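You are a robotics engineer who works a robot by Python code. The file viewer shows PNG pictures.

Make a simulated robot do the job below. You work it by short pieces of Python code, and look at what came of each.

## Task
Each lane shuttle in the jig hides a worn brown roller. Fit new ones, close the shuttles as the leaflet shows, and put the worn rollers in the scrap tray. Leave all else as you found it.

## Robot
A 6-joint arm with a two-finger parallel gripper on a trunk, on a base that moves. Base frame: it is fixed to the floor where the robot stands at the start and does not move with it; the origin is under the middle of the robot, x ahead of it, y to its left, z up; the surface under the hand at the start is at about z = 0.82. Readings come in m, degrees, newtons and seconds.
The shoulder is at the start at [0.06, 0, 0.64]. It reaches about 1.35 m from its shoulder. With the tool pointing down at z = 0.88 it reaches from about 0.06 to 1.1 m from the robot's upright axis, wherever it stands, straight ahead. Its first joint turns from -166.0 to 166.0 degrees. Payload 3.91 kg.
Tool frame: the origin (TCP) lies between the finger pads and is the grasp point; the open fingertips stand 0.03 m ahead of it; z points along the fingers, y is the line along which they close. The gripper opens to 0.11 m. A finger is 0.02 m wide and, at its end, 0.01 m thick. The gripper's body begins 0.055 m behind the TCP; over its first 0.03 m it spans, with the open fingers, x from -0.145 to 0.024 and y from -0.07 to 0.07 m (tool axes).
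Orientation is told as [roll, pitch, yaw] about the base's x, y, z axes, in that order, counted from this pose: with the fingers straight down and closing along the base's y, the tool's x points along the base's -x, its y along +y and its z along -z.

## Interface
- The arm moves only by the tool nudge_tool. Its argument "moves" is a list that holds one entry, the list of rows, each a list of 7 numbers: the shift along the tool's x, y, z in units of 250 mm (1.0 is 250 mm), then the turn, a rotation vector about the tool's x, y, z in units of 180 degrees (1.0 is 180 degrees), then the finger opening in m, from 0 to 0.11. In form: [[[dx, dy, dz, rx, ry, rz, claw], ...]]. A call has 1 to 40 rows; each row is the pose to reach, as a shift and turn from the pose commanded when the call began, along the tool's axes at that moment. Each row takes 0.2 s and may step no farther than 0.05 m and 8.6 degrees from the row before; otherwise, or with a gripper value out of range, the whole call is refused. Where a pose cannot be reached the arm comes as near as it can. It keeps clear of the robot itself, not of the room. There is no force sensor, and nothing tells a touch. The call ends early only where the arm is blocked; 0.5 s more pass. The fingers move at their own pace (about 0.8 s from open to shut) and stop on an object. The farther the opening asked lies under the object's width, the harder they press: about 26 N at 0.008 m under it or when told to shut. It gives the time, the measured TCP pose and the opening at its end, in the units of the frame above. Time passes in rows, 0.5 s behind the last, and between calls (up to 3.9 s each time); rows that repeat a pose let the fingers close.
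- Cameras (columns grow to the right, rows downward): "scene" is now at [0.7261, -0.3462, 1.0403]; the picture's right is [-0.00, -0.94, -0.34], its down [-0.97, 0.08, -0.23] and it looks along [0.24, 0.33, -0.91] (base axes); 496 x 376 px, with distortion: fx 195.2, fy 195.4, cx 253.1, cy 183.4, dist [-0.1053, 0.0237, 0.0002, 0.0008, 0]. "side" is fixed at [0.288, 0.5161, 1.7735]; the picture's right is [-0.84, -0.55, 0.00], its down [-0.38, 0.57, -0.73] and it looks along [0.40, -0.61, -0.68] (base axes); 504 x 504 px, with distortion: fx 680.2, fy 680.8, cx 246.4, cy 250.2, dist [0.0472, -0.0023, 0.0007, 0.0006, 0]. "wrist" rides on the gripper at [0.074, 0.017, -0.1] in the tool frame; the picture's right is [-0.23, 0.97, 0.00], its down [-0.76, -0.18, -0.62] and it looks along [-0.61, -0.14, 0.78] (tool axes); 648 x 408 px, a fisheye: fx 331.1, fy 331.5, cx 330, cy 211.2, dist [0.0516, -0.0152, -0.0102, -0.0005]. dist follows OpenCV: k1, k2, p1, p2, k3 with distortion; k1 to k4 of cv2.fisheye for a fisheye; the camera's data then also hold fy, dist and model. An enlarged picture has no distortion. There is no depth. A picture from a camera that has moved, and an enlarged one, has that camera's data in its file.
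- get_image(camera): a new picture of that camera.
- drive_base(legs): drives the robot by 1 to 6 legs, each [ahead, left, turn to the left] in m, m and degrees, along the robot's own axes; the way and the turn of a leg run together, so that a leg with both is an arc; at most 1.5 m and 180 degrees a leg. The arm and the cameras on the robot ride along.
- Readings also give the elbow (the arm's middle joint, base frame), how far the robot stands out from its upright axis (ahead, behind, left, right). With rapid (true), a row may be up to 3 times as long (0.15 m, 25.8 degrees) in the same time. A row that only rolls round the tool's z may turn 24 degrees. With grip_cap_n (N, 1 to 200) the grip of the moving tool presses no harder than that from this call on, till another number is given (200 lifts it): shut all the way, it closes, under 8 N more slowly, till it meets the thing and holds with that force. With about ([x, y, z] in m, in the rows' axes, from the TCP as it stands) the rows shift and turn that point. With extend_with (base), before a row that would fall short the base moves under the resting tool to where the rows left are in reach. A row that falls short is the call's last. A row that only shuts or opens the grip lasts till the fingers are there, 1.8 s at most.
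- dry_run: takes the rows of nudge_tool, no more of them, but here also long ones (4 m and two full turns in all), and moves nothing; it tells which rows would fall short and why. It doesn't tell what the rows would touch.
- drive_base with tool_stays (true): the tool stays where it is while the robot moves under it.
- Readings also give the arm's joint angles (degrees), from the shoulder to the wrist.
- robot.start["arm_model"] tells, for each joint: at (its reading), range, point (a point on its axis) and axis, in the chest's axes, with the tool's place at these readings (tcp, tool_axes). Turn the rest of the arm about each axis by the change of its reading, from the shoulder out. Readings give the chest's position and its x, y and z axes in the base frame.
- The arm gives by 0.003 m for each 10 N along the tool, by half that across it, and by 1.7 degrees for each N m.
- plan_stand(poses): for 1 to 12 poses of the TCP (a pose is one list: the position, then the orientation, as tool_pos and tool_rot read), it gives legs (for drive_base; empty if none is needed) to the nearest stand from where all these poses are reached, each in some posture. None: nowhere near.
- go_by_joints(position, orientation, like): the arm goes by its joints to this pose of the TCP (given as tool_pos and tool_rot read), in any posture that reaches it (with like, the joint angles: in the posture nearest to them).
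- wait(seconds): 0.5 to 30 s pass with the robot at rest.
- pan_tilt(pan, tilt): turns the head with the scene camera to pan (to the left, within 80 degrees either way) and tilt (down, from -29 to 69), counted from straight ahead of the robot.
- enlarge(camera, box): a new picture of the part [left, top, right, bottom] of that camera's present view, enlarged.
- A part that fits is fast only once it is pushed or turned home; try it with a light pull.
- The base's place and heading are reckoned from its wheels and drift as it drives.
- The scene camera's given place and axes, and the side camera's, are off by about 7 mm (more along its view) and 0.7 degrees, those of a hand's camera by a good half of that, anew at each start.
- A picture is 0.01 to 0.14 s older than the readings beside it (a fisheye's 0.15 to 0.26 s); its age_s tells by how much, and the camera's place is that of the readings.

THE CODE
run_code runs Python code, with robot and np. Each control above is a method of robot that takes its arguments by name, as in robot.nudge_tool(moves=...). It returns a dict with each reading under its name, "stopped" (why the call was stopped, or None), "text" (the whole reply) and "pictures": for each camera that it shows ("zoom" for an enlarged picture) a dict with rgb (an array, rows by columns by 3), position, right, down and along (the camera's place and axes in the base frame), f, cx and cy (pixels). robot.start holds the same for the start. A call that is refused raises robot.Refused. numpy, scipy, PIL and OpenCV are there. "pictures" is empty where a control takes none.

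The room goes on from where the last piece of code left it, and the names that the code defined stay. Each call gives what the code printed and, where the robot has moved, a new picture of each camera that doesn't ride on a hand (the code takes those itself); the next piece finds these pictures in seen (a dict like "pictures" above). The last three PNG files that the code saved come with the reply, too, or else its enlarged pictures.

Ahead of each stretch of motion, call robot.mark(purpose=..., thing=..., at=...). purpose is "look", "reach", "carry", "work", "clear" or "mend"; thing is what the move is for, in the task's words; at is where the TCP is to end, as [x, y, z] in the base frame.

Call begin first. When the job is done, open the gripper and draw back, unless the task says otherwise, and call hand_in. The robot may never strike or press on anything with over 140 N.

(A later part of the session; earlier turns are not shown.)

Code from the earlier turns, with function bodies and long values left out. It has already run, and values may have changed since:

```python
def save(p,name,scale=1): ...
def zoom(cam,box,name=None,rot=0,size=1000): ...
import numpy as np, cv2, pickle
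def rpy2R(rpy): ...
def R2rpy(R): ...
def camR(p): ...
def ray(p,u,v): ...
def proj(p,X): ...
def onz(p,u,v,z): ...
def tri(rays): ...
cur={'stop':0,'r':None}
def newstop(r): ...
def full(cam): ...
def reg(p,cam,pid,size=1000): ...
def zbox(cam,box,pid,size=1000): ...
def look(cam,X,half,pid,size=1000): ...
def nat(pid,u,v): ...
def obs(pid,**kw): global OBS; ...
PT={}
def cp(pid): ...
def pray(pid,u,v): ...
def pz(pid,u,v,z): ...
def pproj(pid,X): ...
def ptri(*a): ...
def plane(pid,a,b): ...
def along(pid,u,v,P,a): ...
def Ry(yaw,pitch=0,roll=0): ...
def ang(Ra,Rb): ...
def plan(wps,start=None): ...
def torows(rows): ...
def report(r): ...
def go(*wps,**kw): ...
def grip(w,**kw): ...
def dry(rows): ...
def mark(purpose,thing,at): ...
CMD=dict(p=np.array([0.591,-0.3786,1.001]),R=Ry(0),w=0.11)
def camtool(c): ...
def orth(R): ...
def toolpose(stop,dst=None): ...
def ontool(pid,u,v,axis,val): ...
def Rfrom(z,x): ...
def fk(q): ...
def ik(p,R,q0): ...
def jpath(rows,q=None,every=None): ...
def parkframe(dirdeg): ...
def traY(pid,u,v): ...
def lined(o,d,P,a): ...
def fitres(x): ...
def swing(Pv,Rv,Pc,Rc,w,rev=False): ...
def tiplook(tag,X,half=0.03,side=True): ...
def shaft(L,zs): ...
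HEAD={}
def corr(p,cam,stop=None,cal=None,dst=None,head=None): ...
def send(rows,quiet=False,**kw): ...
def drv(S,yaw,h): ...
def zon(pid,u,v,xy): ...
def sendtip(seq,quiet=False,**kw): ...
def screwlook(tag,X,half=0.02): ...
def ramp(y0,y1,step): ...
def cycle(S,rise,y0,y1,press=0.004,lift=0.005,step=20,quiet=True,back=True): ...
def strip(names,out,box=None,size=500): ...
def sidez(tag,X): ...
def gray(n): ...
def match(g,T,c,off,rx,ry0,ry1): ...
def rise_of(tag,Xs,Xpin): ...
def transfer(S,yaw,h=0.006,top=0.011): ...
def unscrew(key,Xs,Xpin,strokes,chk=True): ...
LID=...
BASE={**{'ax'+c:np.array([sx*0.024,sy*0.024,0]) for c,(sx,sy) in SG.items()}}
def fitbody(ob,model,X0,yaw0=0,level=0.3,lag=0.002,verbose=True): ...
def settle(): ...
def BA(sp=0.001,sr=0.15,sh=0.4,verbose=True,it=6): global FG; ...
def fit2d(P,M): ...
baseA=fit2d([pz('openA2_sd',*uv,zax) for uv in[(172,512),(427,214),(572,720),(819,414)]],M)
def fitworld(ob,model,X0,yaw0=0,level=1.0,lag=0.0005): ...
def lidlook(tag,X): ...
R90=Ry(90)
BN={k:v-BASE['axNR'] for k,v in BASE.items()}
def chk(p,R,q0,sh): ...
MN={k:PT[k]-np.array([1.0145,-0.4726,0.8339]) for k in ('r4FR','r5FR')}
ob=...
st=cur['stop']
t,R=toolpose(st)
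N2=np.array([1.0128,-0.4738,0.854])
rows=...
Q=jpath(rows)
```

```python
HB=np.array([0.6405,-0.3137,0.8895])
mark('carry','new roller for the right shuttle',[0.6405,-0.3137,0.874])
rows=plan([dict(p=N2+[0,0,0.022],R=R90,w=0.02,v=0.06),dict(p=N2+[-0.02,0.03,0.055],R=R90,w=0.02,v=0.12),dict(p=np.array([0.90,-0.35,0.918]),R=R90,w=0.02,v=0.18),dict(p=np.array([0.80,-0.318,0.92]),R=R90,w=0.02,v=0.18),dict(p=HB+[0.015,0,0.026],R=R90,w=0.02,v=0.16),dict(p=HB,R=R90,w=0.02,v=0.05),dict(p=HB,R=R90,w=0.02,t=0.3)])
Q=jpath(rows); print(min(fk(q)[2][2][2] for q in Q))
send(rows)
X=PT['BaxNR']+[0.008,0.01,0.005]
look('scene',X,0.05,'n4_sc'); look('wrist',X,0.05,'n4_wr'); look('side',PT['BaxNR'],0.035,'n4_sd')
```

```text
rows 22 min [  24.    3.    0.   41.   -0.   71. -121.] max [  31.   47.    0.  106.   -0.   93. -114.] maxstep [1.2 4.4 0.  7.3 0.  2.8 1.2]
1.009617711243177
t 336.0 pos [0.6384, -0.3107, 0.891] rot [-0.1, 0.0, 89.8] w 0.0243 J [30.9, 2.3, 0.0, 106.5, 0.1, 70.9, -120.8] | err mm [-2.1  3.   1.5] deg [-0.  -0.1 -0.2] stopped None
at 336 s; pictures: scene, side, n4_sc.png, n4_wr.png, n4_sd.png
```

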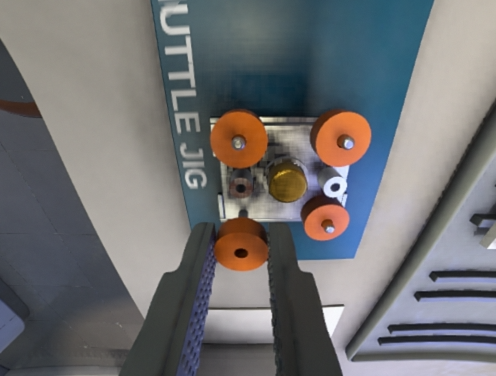

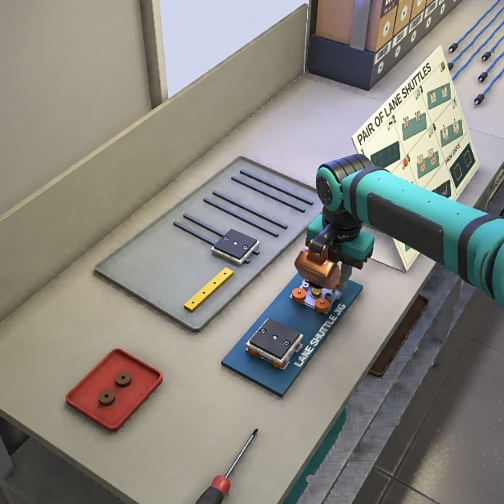

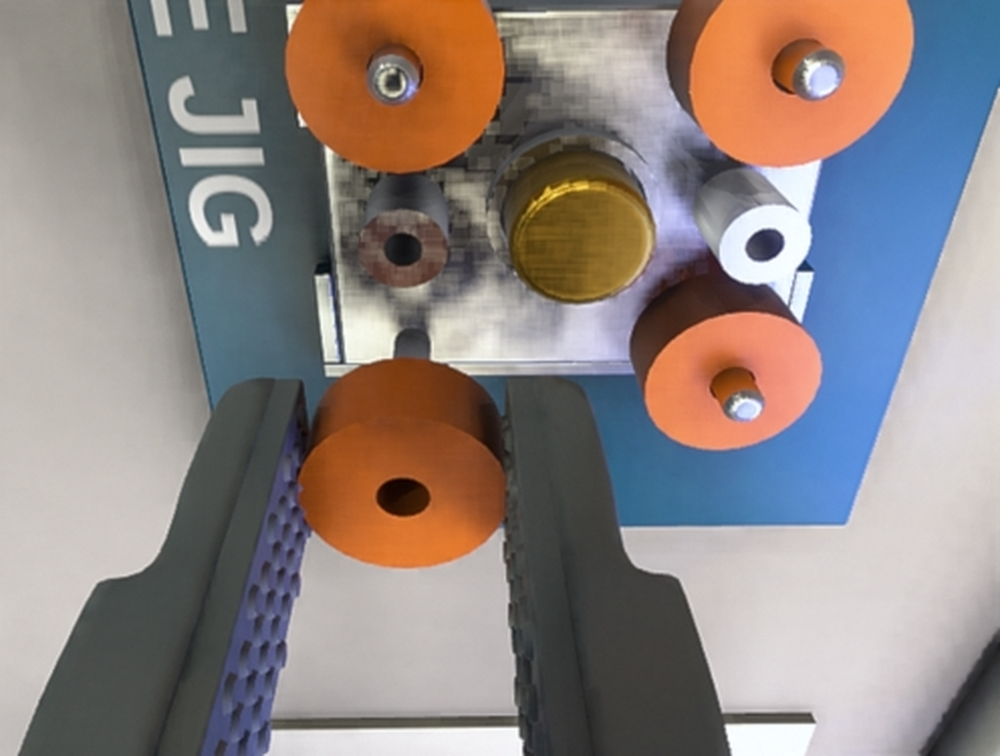

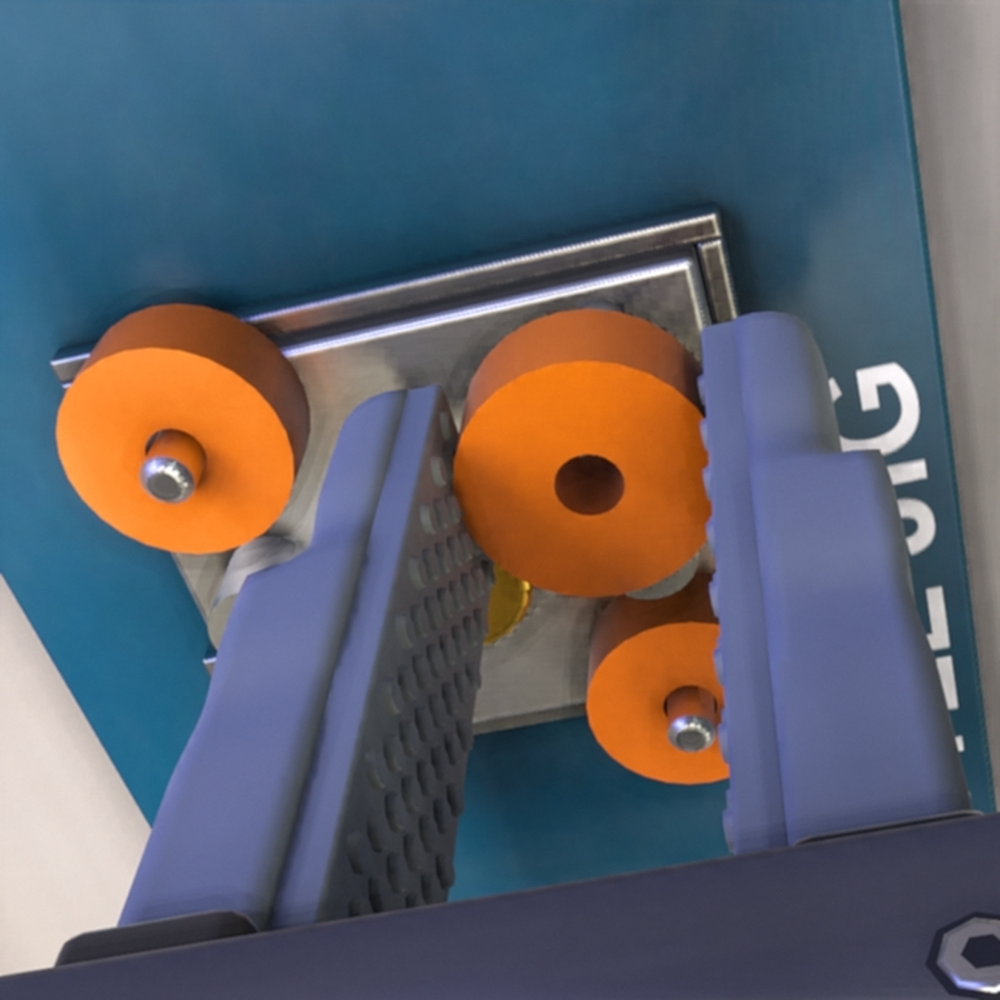

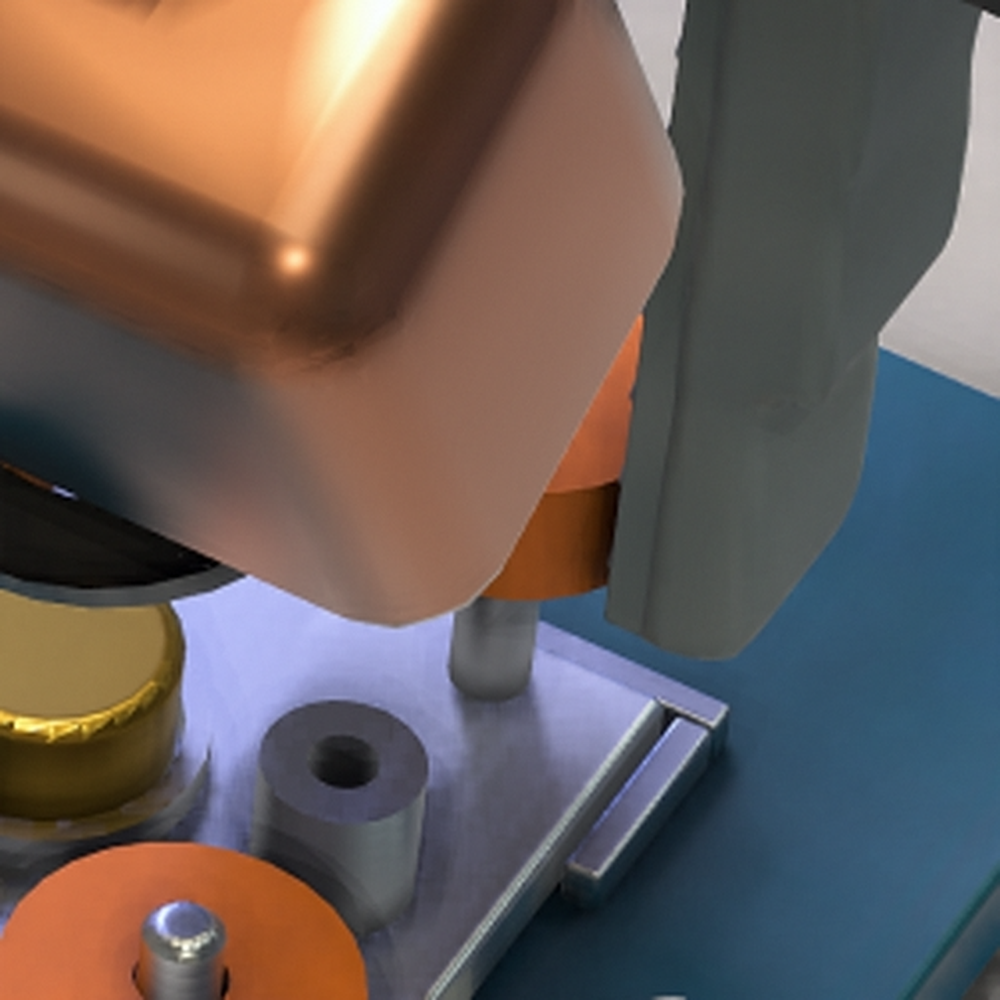

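```python
ob={'n4_sc':{'axNL':(394,80),'axFL':(823,74),'axFR':(746,408),'postN':(403.5,248),'postF':(764,245),(-1,1):(302,381),(-1,-1):(508,378)},
    'n4_wr':{'axFR':(167,485),'axNL':(691,737),(1,-1):(440,386),(1,1):(703,329)}}
b,yw,tl=fitbody(ob,BN,PT['BaxNR'],lag=0.0005)
st=cur['stop']; t,R=toolpose(st)
o1,d1=pray('n4_sc',403.5,497); o2,d2=pray('n4_wr',589.5,484.5)
A=np.zeros((3,3)); bb=np.zeros(3)
for o,d in ((o1,d1),(o2,d2)):
    d=d/np.linalg.norm(d); Pm=np.eye(3)-np.outer(d,d); A+=Pm; bb+=Pm@o
Xb=np.linalg.solve(A,bb); 
for o,d in ((o1,d1),(o2,d2)):
    d=d/np.linalg.norm(d); print('miss',np.round(((Xb-o)-d*((Xb-o)@d))*1000,2))
bore=CMD['R']@R.T@(Xb-t); print('bore-tcp',np.round(bore*1000,2),'axle-bore',np.round((b-bore)*1000,2))
```

```text
body - tcp mm [ -0.25  -1.59 -37.38] tilt [-0.01 -0.07] yaw 0.27 head [0.51 0.25] lag 0.85 rms 0.74 | in cmd frame [ 0.6402 -0.3153  0.8521]
miss [ 0.11 -0.02  0.01]
miss [-0.11  0.02 -0.01]
bore-tcp [ -0.08  -0.8  -21.13] axle-bore [ -0.17  -0.79 -16.24]
at 336 s; pictures: none, as the robot has not moved
```

```python
H2=HB+[-0.0002,-0.0008,0]
mark('carry','new roller for the right shuttle',H2-[0,0,0.018])
go(dict(p=H2-[0,0,0.002],R=R90,w=0.02,t=0.3),dict(p=H2-[0,0,0.018],R=R90,w=0.02,v=0.016),dict(p=H2-[0,0,0.018],R=R90,w=0.02,t=0.2))
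X=PT['BaxNR']+[0.008,0.01,-0.002]
look('scene',X,0.05,'n5_sc'); look('wrist',X,0.05,'n5_wr')
```

```text
t 338.1 pos [0.6373, -0.3101, 0.8734] rot [-0.1, 0.0, 89.8] w 0.0243 J [30.9, 2.7, 0.0, 108.0, 0.1, 69.1, -120.8] | err mm [-3.   4.4  1.9] deg [-0.  -0.1 -0.2] stopped None
at 338 s; pictures: scene, side, n5_sc.png, n5_wr.png
```

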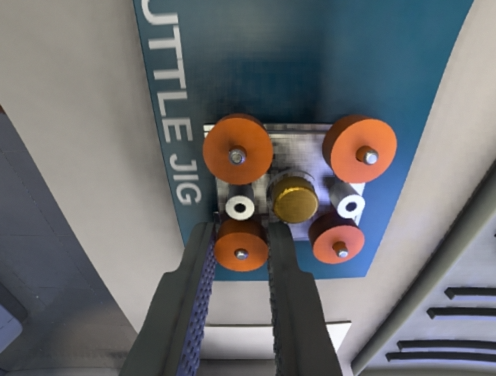

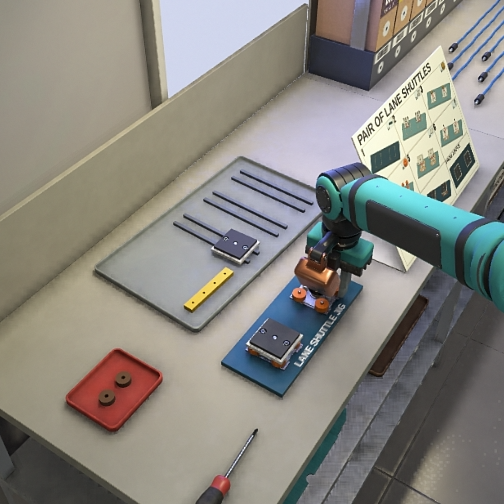

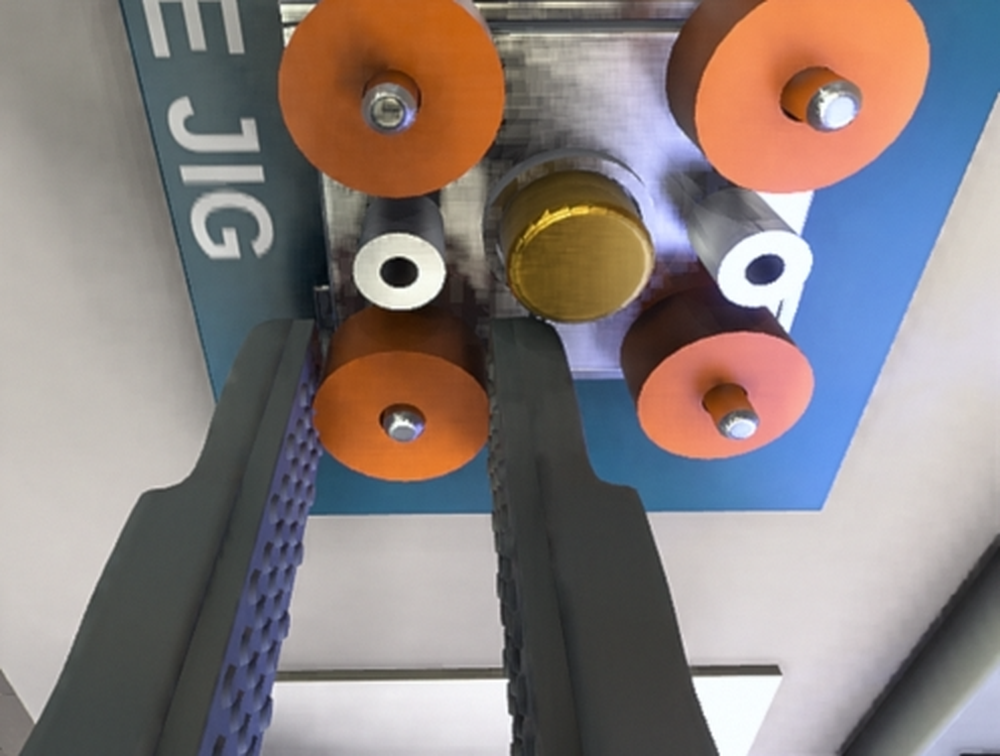

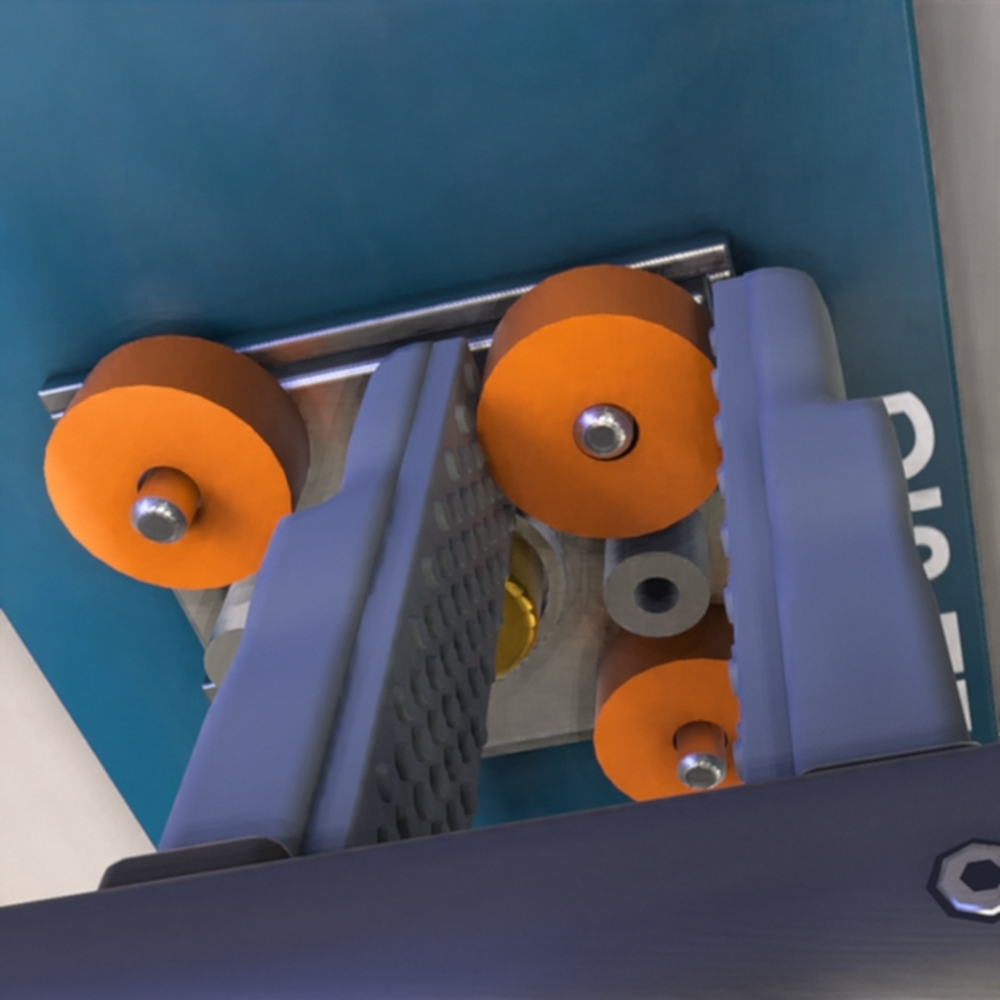

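```python
Pi=CMD['p'].copy(); Hr=np.array([0.8665,-0.3192,0.885])
mark('clear','new roller for the right shuttle',Pi+[0,0,0.025])
grip(0.034)
mark('reach','top plate of the right shuttle',Hr-[0,0,0.025])
rows=plan([dict(p=Pi+[0,0,0.025],R=R90,w=0.034,v=0.07),dict(p=Pi+[0.02,0,0.045],R=Ry(83),w=0.04,v=0.1),dict(p=Hr+[-0.015,0,0.022],R=Ry(2),w=0.086,v=0.15,wv=40),dict(p=Hr,R=Ry(0),w=0.086,v=0.06),dict(p=Hr,R=Ry(0),w=0.086,t=0.25)])
Q=jpath(rows); send(rows)
X=np.array([0.868,-0.318,0.835])
look('scene',X,0.06,'c1_sc'); look('wrist',X,0.06,'c1_wr'); look('side',PT['Bpin']-[0,0,0.012],0.05,'c1_sd')
```

```text
t 338.7 pos [0.6388, -0.3119, 0.8719] rot [-0.1, -0.2, 89.8] w 0.0335 J [31.0, 2.7, 0.0, 108.0, 0.1, 69.1, -120.9] | err mm [-1.5  2.6  0.4] deg [ 0.2 -0.1 -0.2] stopped None
rows 19 min [  23.    3.    0.   81.   -0.   69. -121.] max [ 31.  23.   0. 107.  -0.  78. -23.] maxstep [0.8 1.7 0.  2.3 0.  1.5 8.7]
t 343.3 pos [0.8643, -0.3163, 0.8861] rot [0.1, -0.2, -0.1] w 0.0856 J [23.0, 21.7, 0.0, 81.4, 0.2, 76.6, -23.0] | err mm [-2.2  2.9  1.1] deg [ 0.1 -0.2 -0.1] stopped None
at 343 s; pictures: scene, side, c1_sc.png, c1_wr.png, c1_sd.png
```

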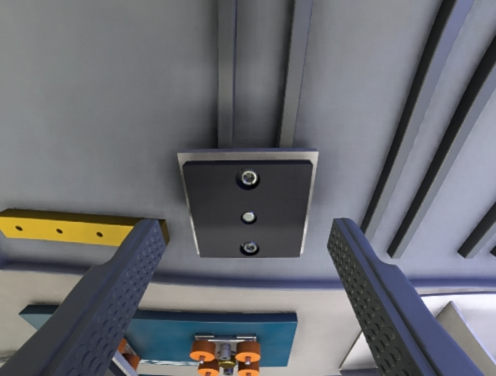

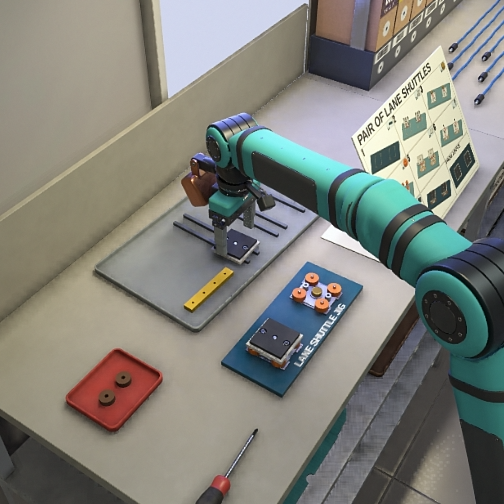

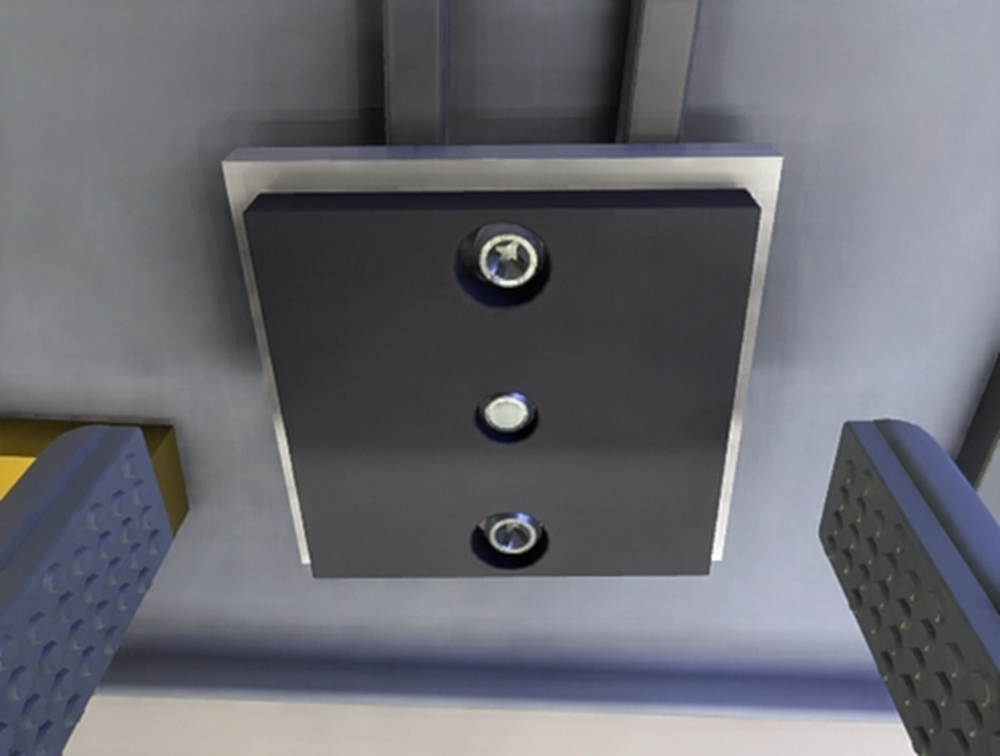

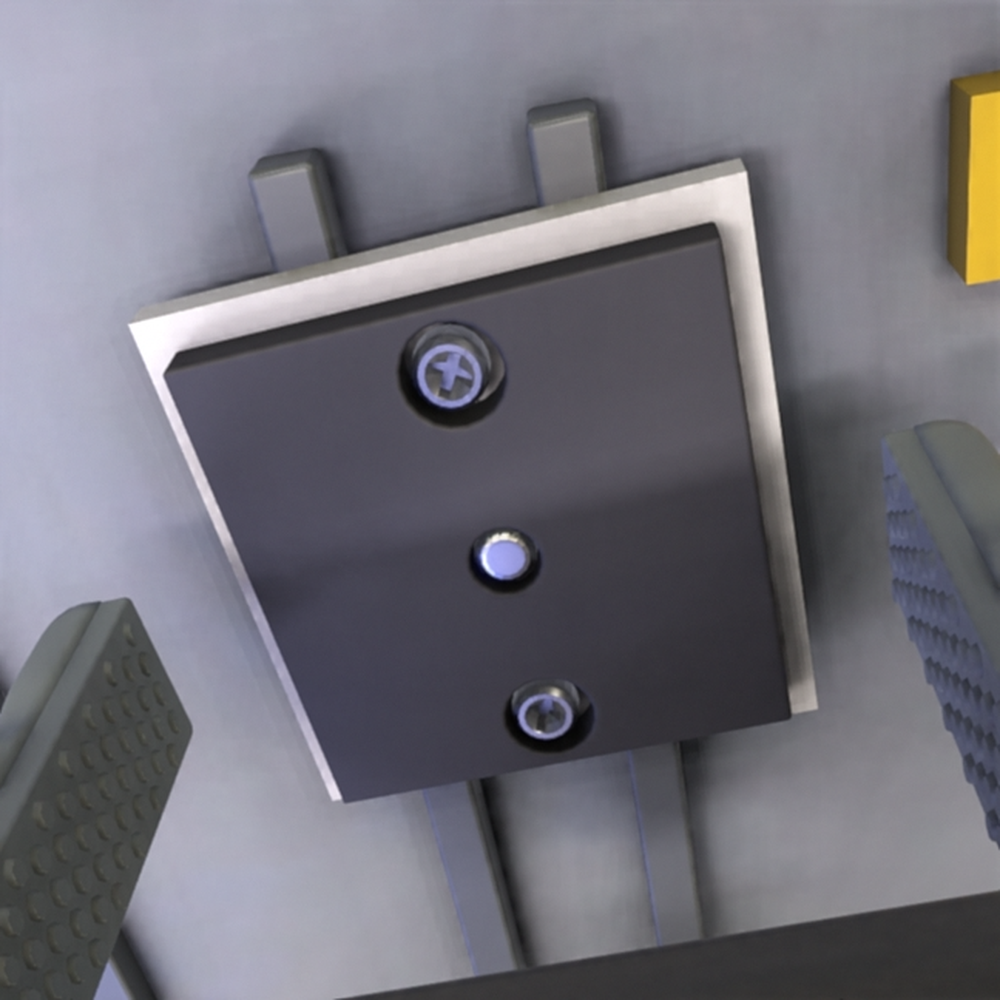

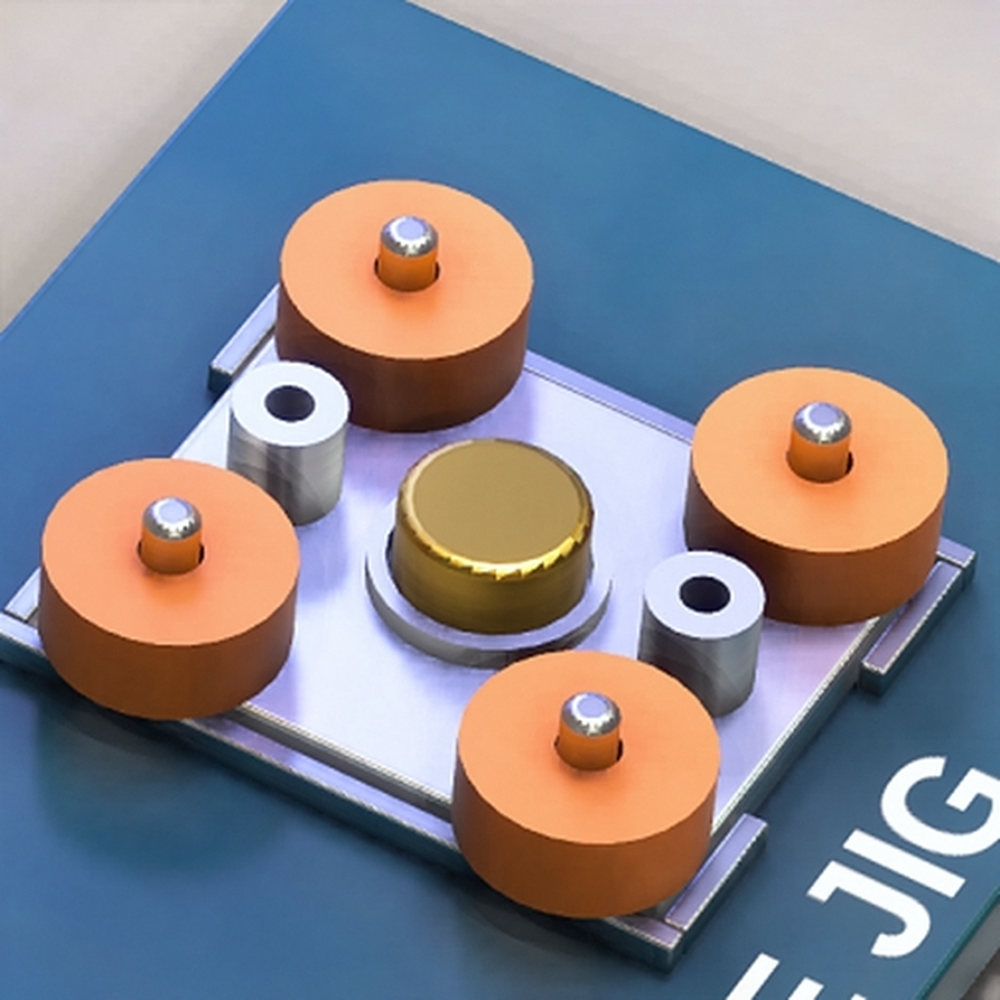

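```python
cl={'axFL':(172,514),'axFR':(409,231),'axNL':(592,708),'axNR':(822,417),'postF':(290,404),'postN':(705,594)}
Pw={k:pz('c1_sd',*v,0.8533+BASE[k][2]) for k,v in cl.items()}
cB,thB=fit2d(list(Pw.values()),[BASE[k] for k in Pw]); print(cB,thB); baseB=(cB,thB)
for k,v in Pw.items(): PT['B'+k]=v
ob={'c1_sc':{'plFL':(222,162),'plFR':(783,157),'plNL':(302,563),'plNR':(722,560),'pdFL':(244,213),'pdFR':(761,208),'pdNL':(313,578),'pdNR':(710,574),'pin':(506,414),(-1,1):(140,427),(-1,-1):(846,422)},
'c1_wr':{'plNR':(129,325),'plNL':(748,172),'plFL':(817,709),'plFR':(333,800),'pdNR':(165,374),'pdNL':(719,237),'pdFL':(790,719),'pdFR':(344,802),'pin':(505,559),(1,-1):(129,598),(1,1):(881,439)}}
b,yw,tl=fitbody(ob,LID,[0.866,-0.318,0.835],lag=0.0005)
print(baseA)
```

```text
[ 0.6642 -0.2885] -0.15564480335348357
body - tcp mm [  1.52  -1.52 -49.5 ] tilt [-0.06  0.04] yaw 0.19 head [ 0.11 -0.23] lag -0.31 rms 0.6 | in cmd frame [ 0.868  -0.3207  0.8355]
(array([ 0.6656, -0.1391]), np.float64(-0.6707346076449352))
at 343 s; pictures: none, as the robot has not moved
```

```python
PG=np.array([0.868,-0.3207,0.8601]); Rg2=Ry(0.2)
mark('reach','top plate of the right shuttle',PG)
go(dict(p=PG+[0,0,0.012],R=Rg2,w=0.083,v=0.05),dict(p=PG,R=Rg2,w=0.083,v=0.03))
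grip(0.065)
PH=np.array([0.6647,-0.2903,0.8915]); Rh2=Ry(0.0)
mark('carry','top plate of the right shuttle',PH-[0,0,0.0135])
rows=plan([dict(p=PG+[0,0,0.02],R=Rg2,w=0.065,v=0.05),dict(p=PG+[-0.03,0.004,0.052],R=Rg2,w=0.065,v=0.1),dict(p=PH+[0.02,-0.003,0.026],R=Rh2,w=0.065,v=0.15),dict(p=PH+[0,0,0.01],R=Rh2,w=0.065,v=0.06),dict(p=PH,R=Rh2,w=0.065,v=0.03),dict(p=PH,R=Rh2,w=0.065,t=0.3)])
jpath(rows); send(rows)
lidlook('c2',np.array([0.6642,-0.2885,0.858]))
```

```text
t 345.1 pos [0.8659, -0.3183, 0.8611] rot [0.2, -0.1, -0.1] w 0.0834 J [23.1, 22.4, 0.0, 82.9, 0.2, 74.4, -23.1] | err mm [-2.1  2.4  1. ] deg [ 0.2 -0.1 -0.3] stopped None
t 346.7 pos [0.8664, -0.3186, 0.8612] rot [0.3, -0.1, 0.0] w 0.0711 J [23.2, 22.5, 0.0, 82.8, 0.4, 74.6, -23.2] | err mm [-1.6  2.1  1.1] deg [ 0.3 -0.1 -0.2] stopped None
rows 17 min [ 23.   4.   0.  81.  -0.  71. -28.] max [ 28.  23.   0. 105.  -0.  78. -23.] maxstep [0.8 2.8 0.  3.8 0.  1.  0.7]
t 350.1 pos [0.6637, -0.2871, 0.8905] rot [0.4, -0.1, -0.1] w 0.0711 J [28.0, 3.3, 0.0, 105.2, 0.3, 71.4, -28.0] | err mm [-1.   3.2 -1. ] deg [ 0.4 -0.1 -0.1] stopped None
at 350 s; pictures: scene, side, c2_sd.png, c2_sc.png, c2_wr.png
```

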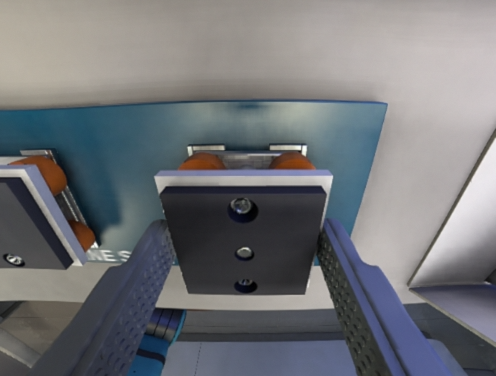

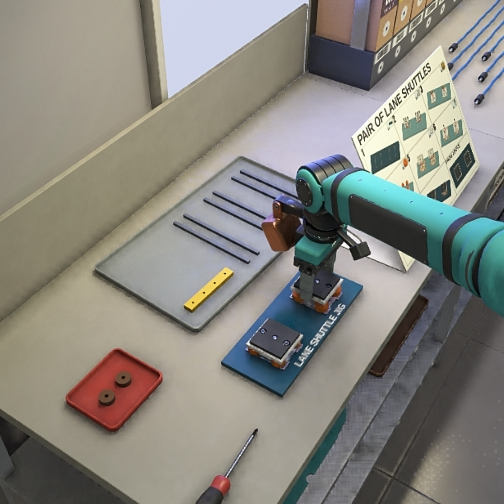

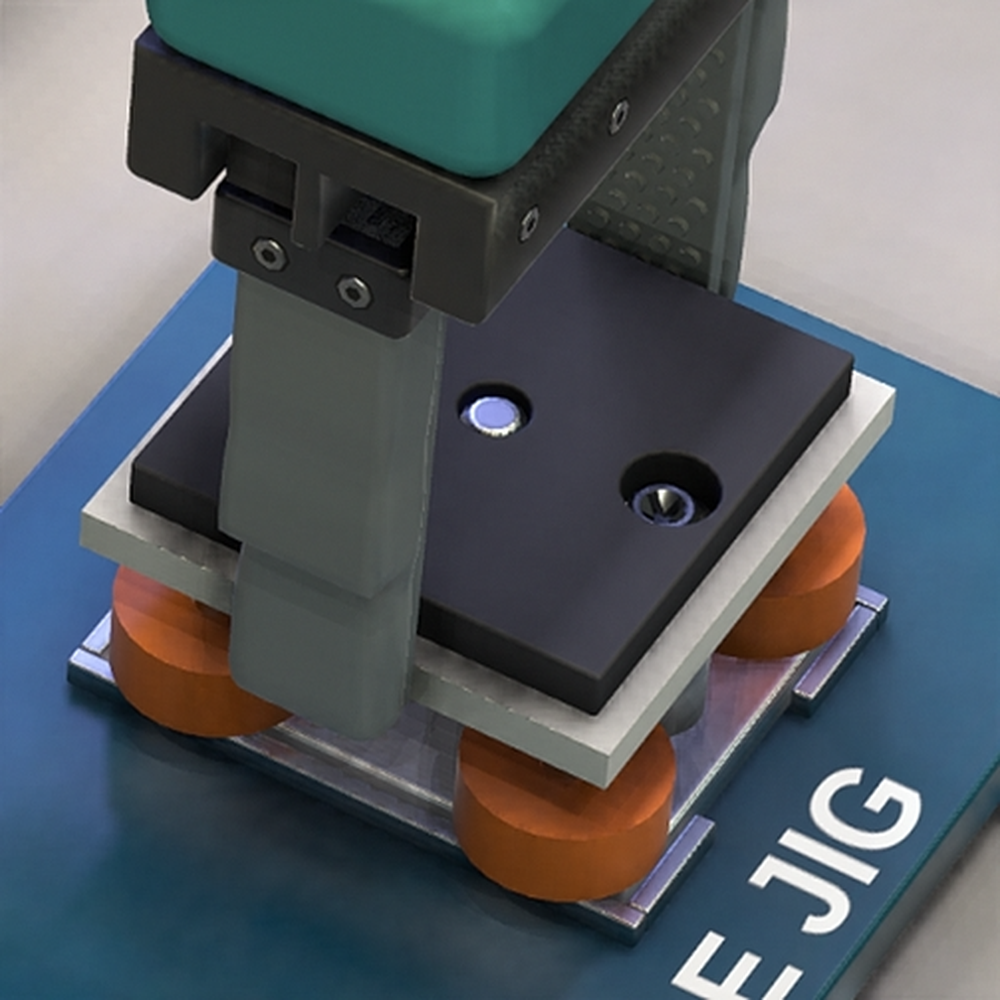

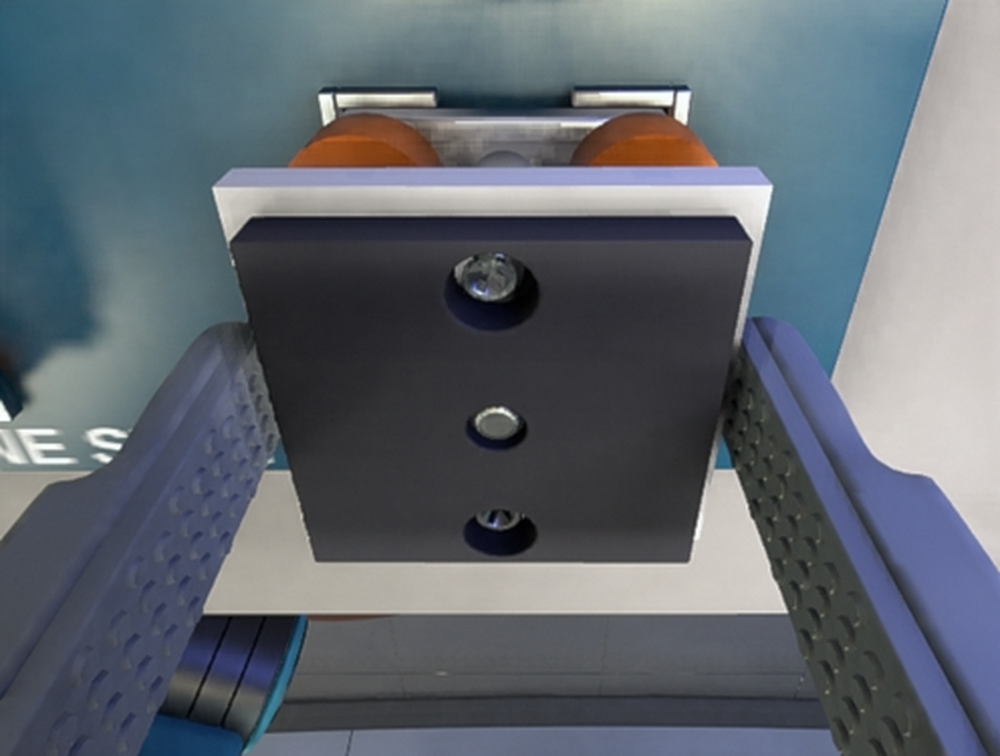

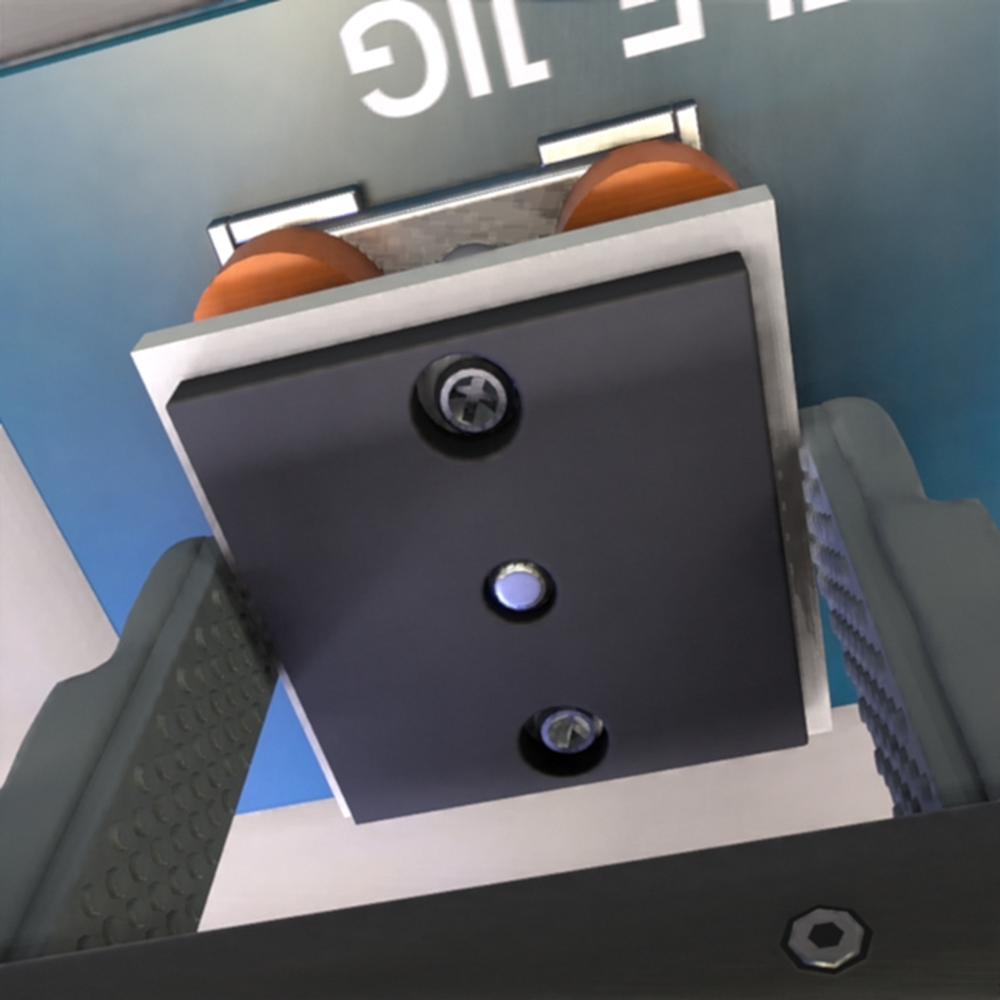

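```python
ob={'c2_sd':{'plFL':(80,511),'plNL':(608,756),'plNR':(895,389),'pdFL':(131,466),'pdNL':(599,679),'pdNR':(852,355),'pin':(494,413)},
'c2_sc':{'plFL':(212,187),'plFR':(772,185),'pdFL':(231,242),'pdFR':(751,240),'pdNL':(315,562),'pdNR':(689,562),'pin':(496,423),'Bf_FL':(319,94),'Bf_FR':(690,92)},
'c2_wr':{'plNR':(131,353),'plNL':(774,199),'plFL':(831,731),'pdNR':(168,404),'pdNL':(746,266),'pdFL':(807,743),'pdFR':(357,823),'pin':(519,590),'Bf_NR':(208,228),'Bf_NL':(696,105)}}
Xl,yl,tl=fitworld(ob,LID,[0.6642,-0.2885,0.867])
print('base',cB,thB,'lid-base mm',np.round((Xl[:2]-cB)*1000,2))
def tri2(*obs):
    A=np.zeros((3,3)); bb=np.zeros(3)
    for pid,u,v in obs:
        o,d=pray(pid,u,v); d=d/np.linalg.norm(d); Pm=np.eye(3)-np.outer(d,d); A+=Pm; bb+=Pm@o
    return np.linalg.solve(A,bb)
sN=tri2(('c2_wr',474,401),('c2_sd',663,506)); sF=tri2(('c2_wr',568,731),('c2_sc',488,277))
print('screwN',np.round((sN-Xl-[-0.024,0,0])*1000,2),'screwF',np.round((sF-Xl-[0.024,0,0])*1000,2))
for k in ('Bf_FL','Bf_NL','Bf_NR'): print(k,pproj('c2_sd',PT[k]))
```

```text
resid c2_wr pin [ 1.2 -3.5]
body [ 0.6653 -0.2883  0.8661] tilt [-0.43 -0.02] yaw -0.15 rms 0.73 tool-cmd [ 0.57  2.08 -0.22]
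base [ 0.6642 -0.2885] -0.15564480335348357 lid-base mm [1.15 0.19]
screwN [0.47 0.64 4.16] screwF [0.63 0.46 4.06]
Bf_FL [ 68.5302 659.9243]
Bf_NL [634.6445 927.6045]
Bf_NR [887.2288 598.0789]
at 350 s; pictures: none, as the robot has not moved
```

```python
Rn=Ry(0.1,0.0,0.3); P2=PH+[-0.0016,-0.0008,0]
mark('carry','top plate of the right shuttle',PH+[-0.0011,-0.0003,-0.012])
go(dict(p=P2-[0,0,0.001],R=Rn,w=0.065,t=0.35),dict(p=P2-[0,0,0.0063],R=Rn,w=0.065,v=0.012),dict(p=P2-[0,0,0.0063],R=Rn,w=0.065,t=0.25))
lidlook('c3',np.array([0.6642,-0.2885,0.858]))
```

```text
t 351.8 pos [0.6631, -0.2892, 0.8843] rot [0.4, -0.1, -0.1] w 0.0711 J [28.0, 3.4, 0.0, 105.8, 0.3, 70.8, -28.1] | err mm [ 0.   1.9 -0.9] deg [ 0.1 -0.1 -0.2] stopped None
at 352 s; pictures: scene, side, c3_sd.png, c3_sc.png, c3_wr.png
```

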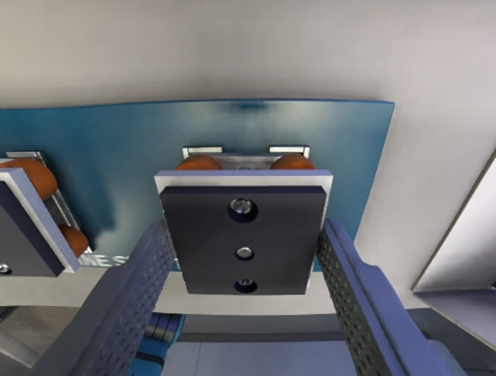

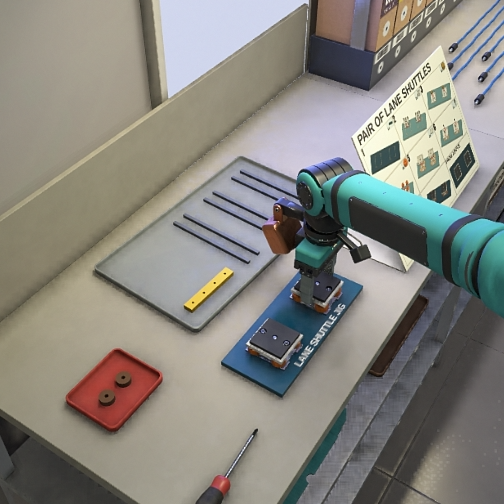

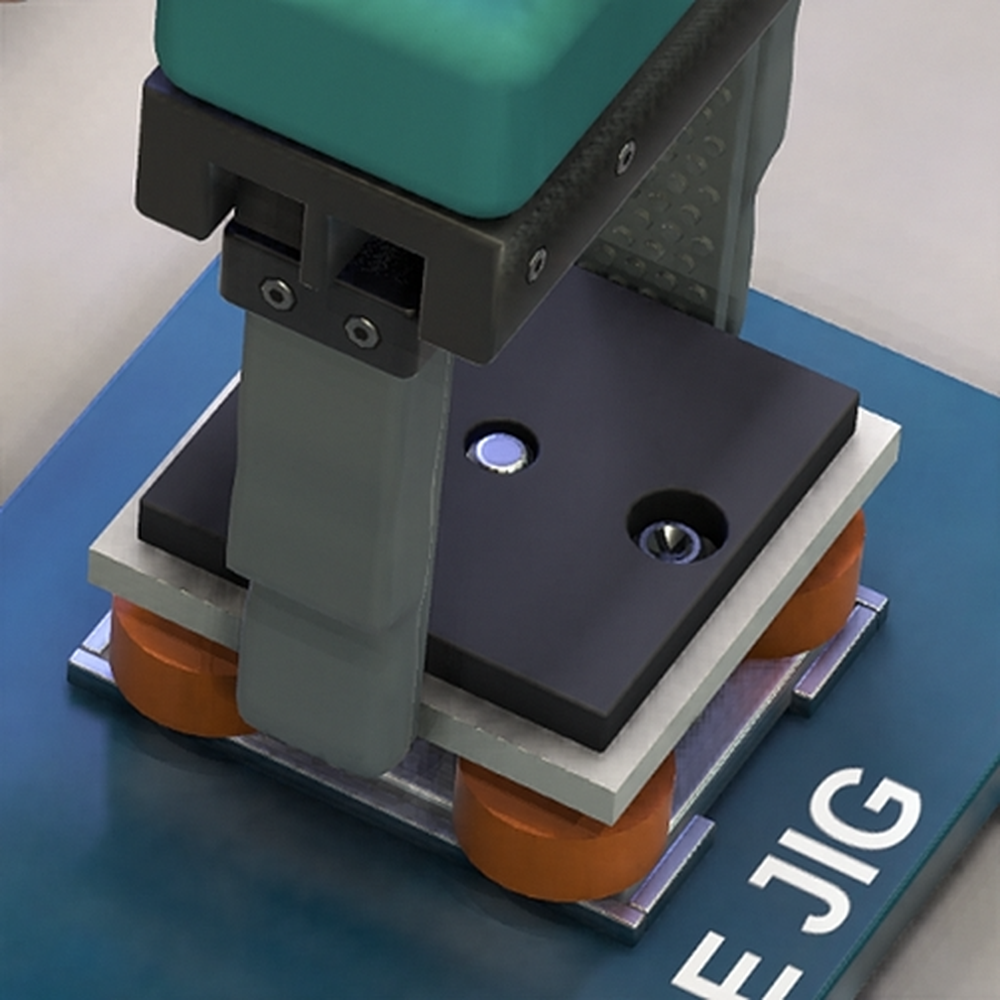

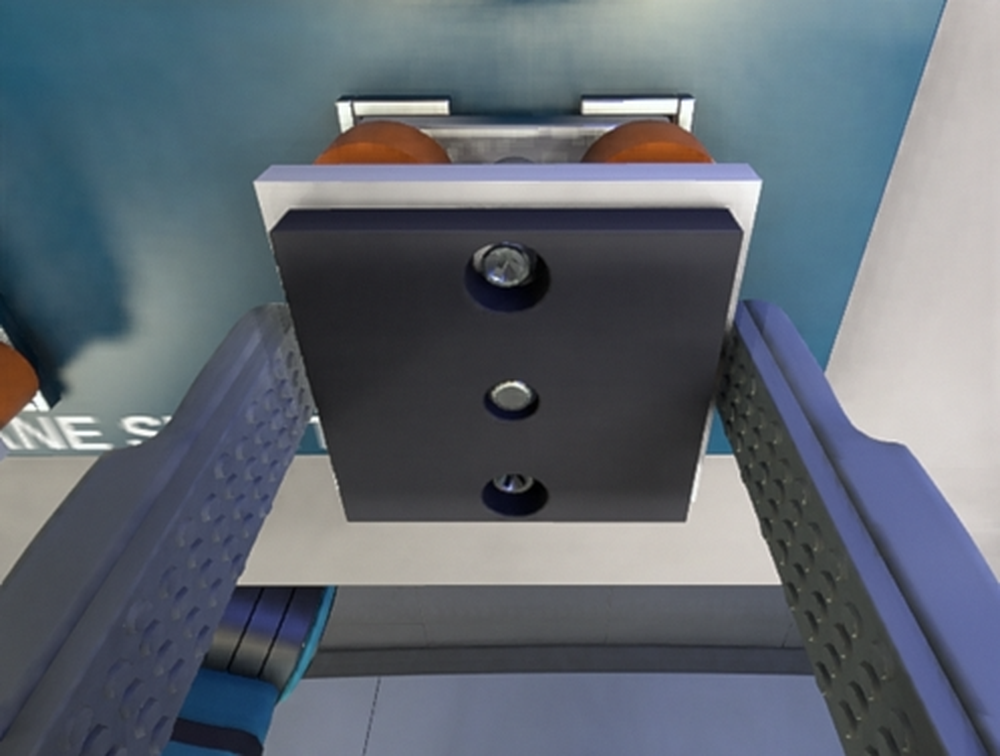

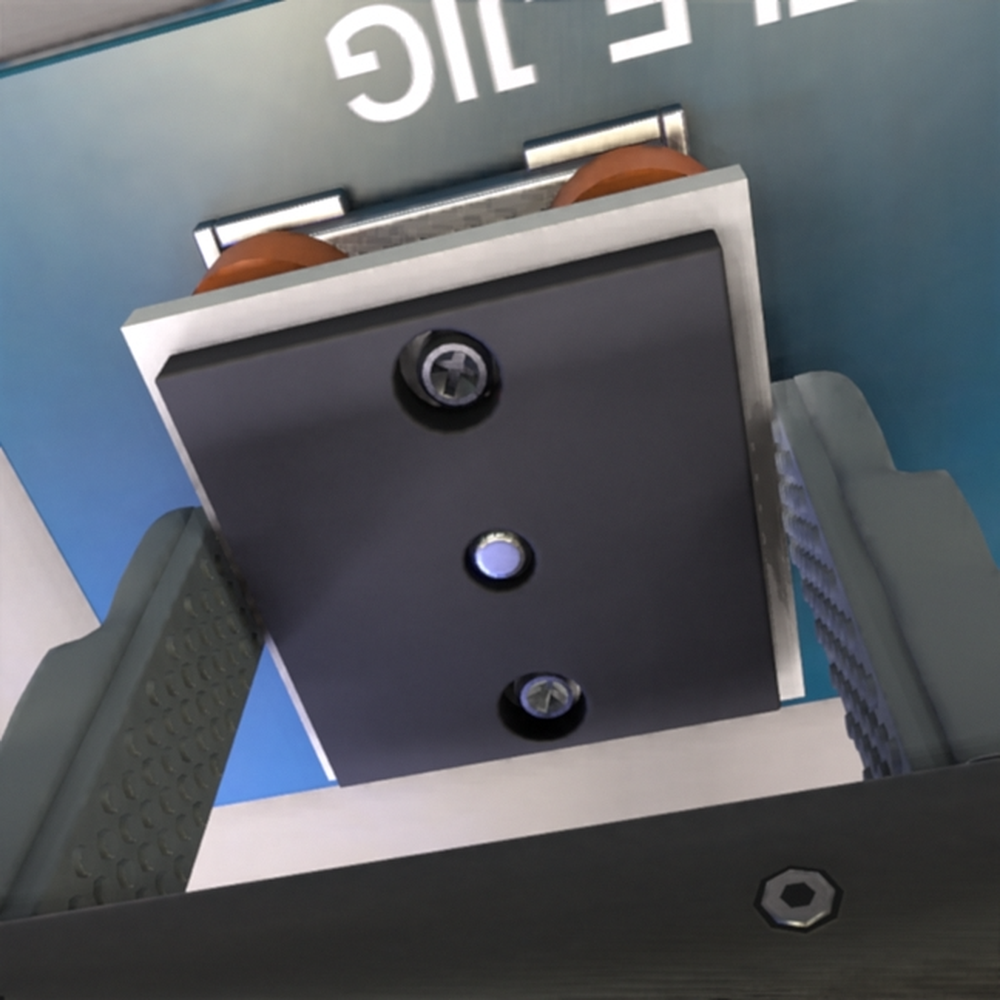

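```python
ob={'c3_sd':{'plFL':(89,549),'plNL':(614,793),'plNR':(901,425),'pdFL':(140,504),'pdNL':(605,717),'pdNR':(858,392),'pin':(501,451)},
'c3_sc':{'plFL':(254,181),'plFR':(762,180),'pdFL':(270,231),'pdFR':(742,230),'pdNL':(347,521),'pdNR':(686,521),'pin':(511,395),'Bf_FL':(336,102),'Bf_FR':(694,99)},
'c3_wr':{'plNR':(121,328),'plNL':(747,178),'plFL':(804,696),'pdNR':(157,378),'pdNL':(720,244),'pdFL':(780,708),'pdFR':(341,785),'pin':(499,557),'Bf_NR':(194,232),'Bf_NL':(682,110)}}
Xl,yl,tl=fitworld(ob,LID,[0.6642,-0.2885,0.86])
print('base',cB,thB,'lid-base mm',np.round((Xl[:2]-cB)*1000,2))
sN=tri2(('c3_wr',454,375),('c3_sd',670,542)); sF=tri2(('c3_wr',545,696),('c3_sc',506,265))
print('screwN',np.round((sN-Xl-[-0.024,0,0])*1000,2),'screwF',np.round((sF-Xl-[0.024,0,0])*1000,2))
```

```text
body [ 0.6641 -0.2888  0.8598] tilt [-0.52  0.15] yaw -0.2 rms 0.69 tool-cmd [ 0.98  2.33 -0.09]
base [ 0.6642 -0.2885] -0.15564480335348357 lid-base mm [-0.09 -0.34]
screwN [0.49 0.49 4.27] screwF [0.44 0.17 4.13]
at 352 s; pictures: none, as the robot has not moved
```

```python
P3=CMD['p']+[0.0001,0.0004,0]; Rn2=Ry(0.2,0.0,0.4)
go(dict(p=P3-[0,0,0.0008],R=Rn2,w=0.065,t=0.25),dict(p=P3-[0,0,0.0058],R=Rn2,w=0.065,v=0.01),dict(p=P3-[0,0,0.0058],R=Rn2,w=0.065,t=0.25))
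lidlook('c4',np.array([0.6642,-0.2885,0.856]))
```

```text
t 353.5 pos [0.662, -0.2876, 0.8792] rot [0.3, -0.1, -0.1] w 0.0711 J [28.0, 3.4, 0.0, 106.3, 0.3, 70.1, -28.0] | err mm [-1.2  3.1 -0.2] deg [-0.1 -0.1 -0.3] stopped None
at 354 s; pictures: scene, side, c4_sd.png, c4_sc.png, c4_wr.png
```

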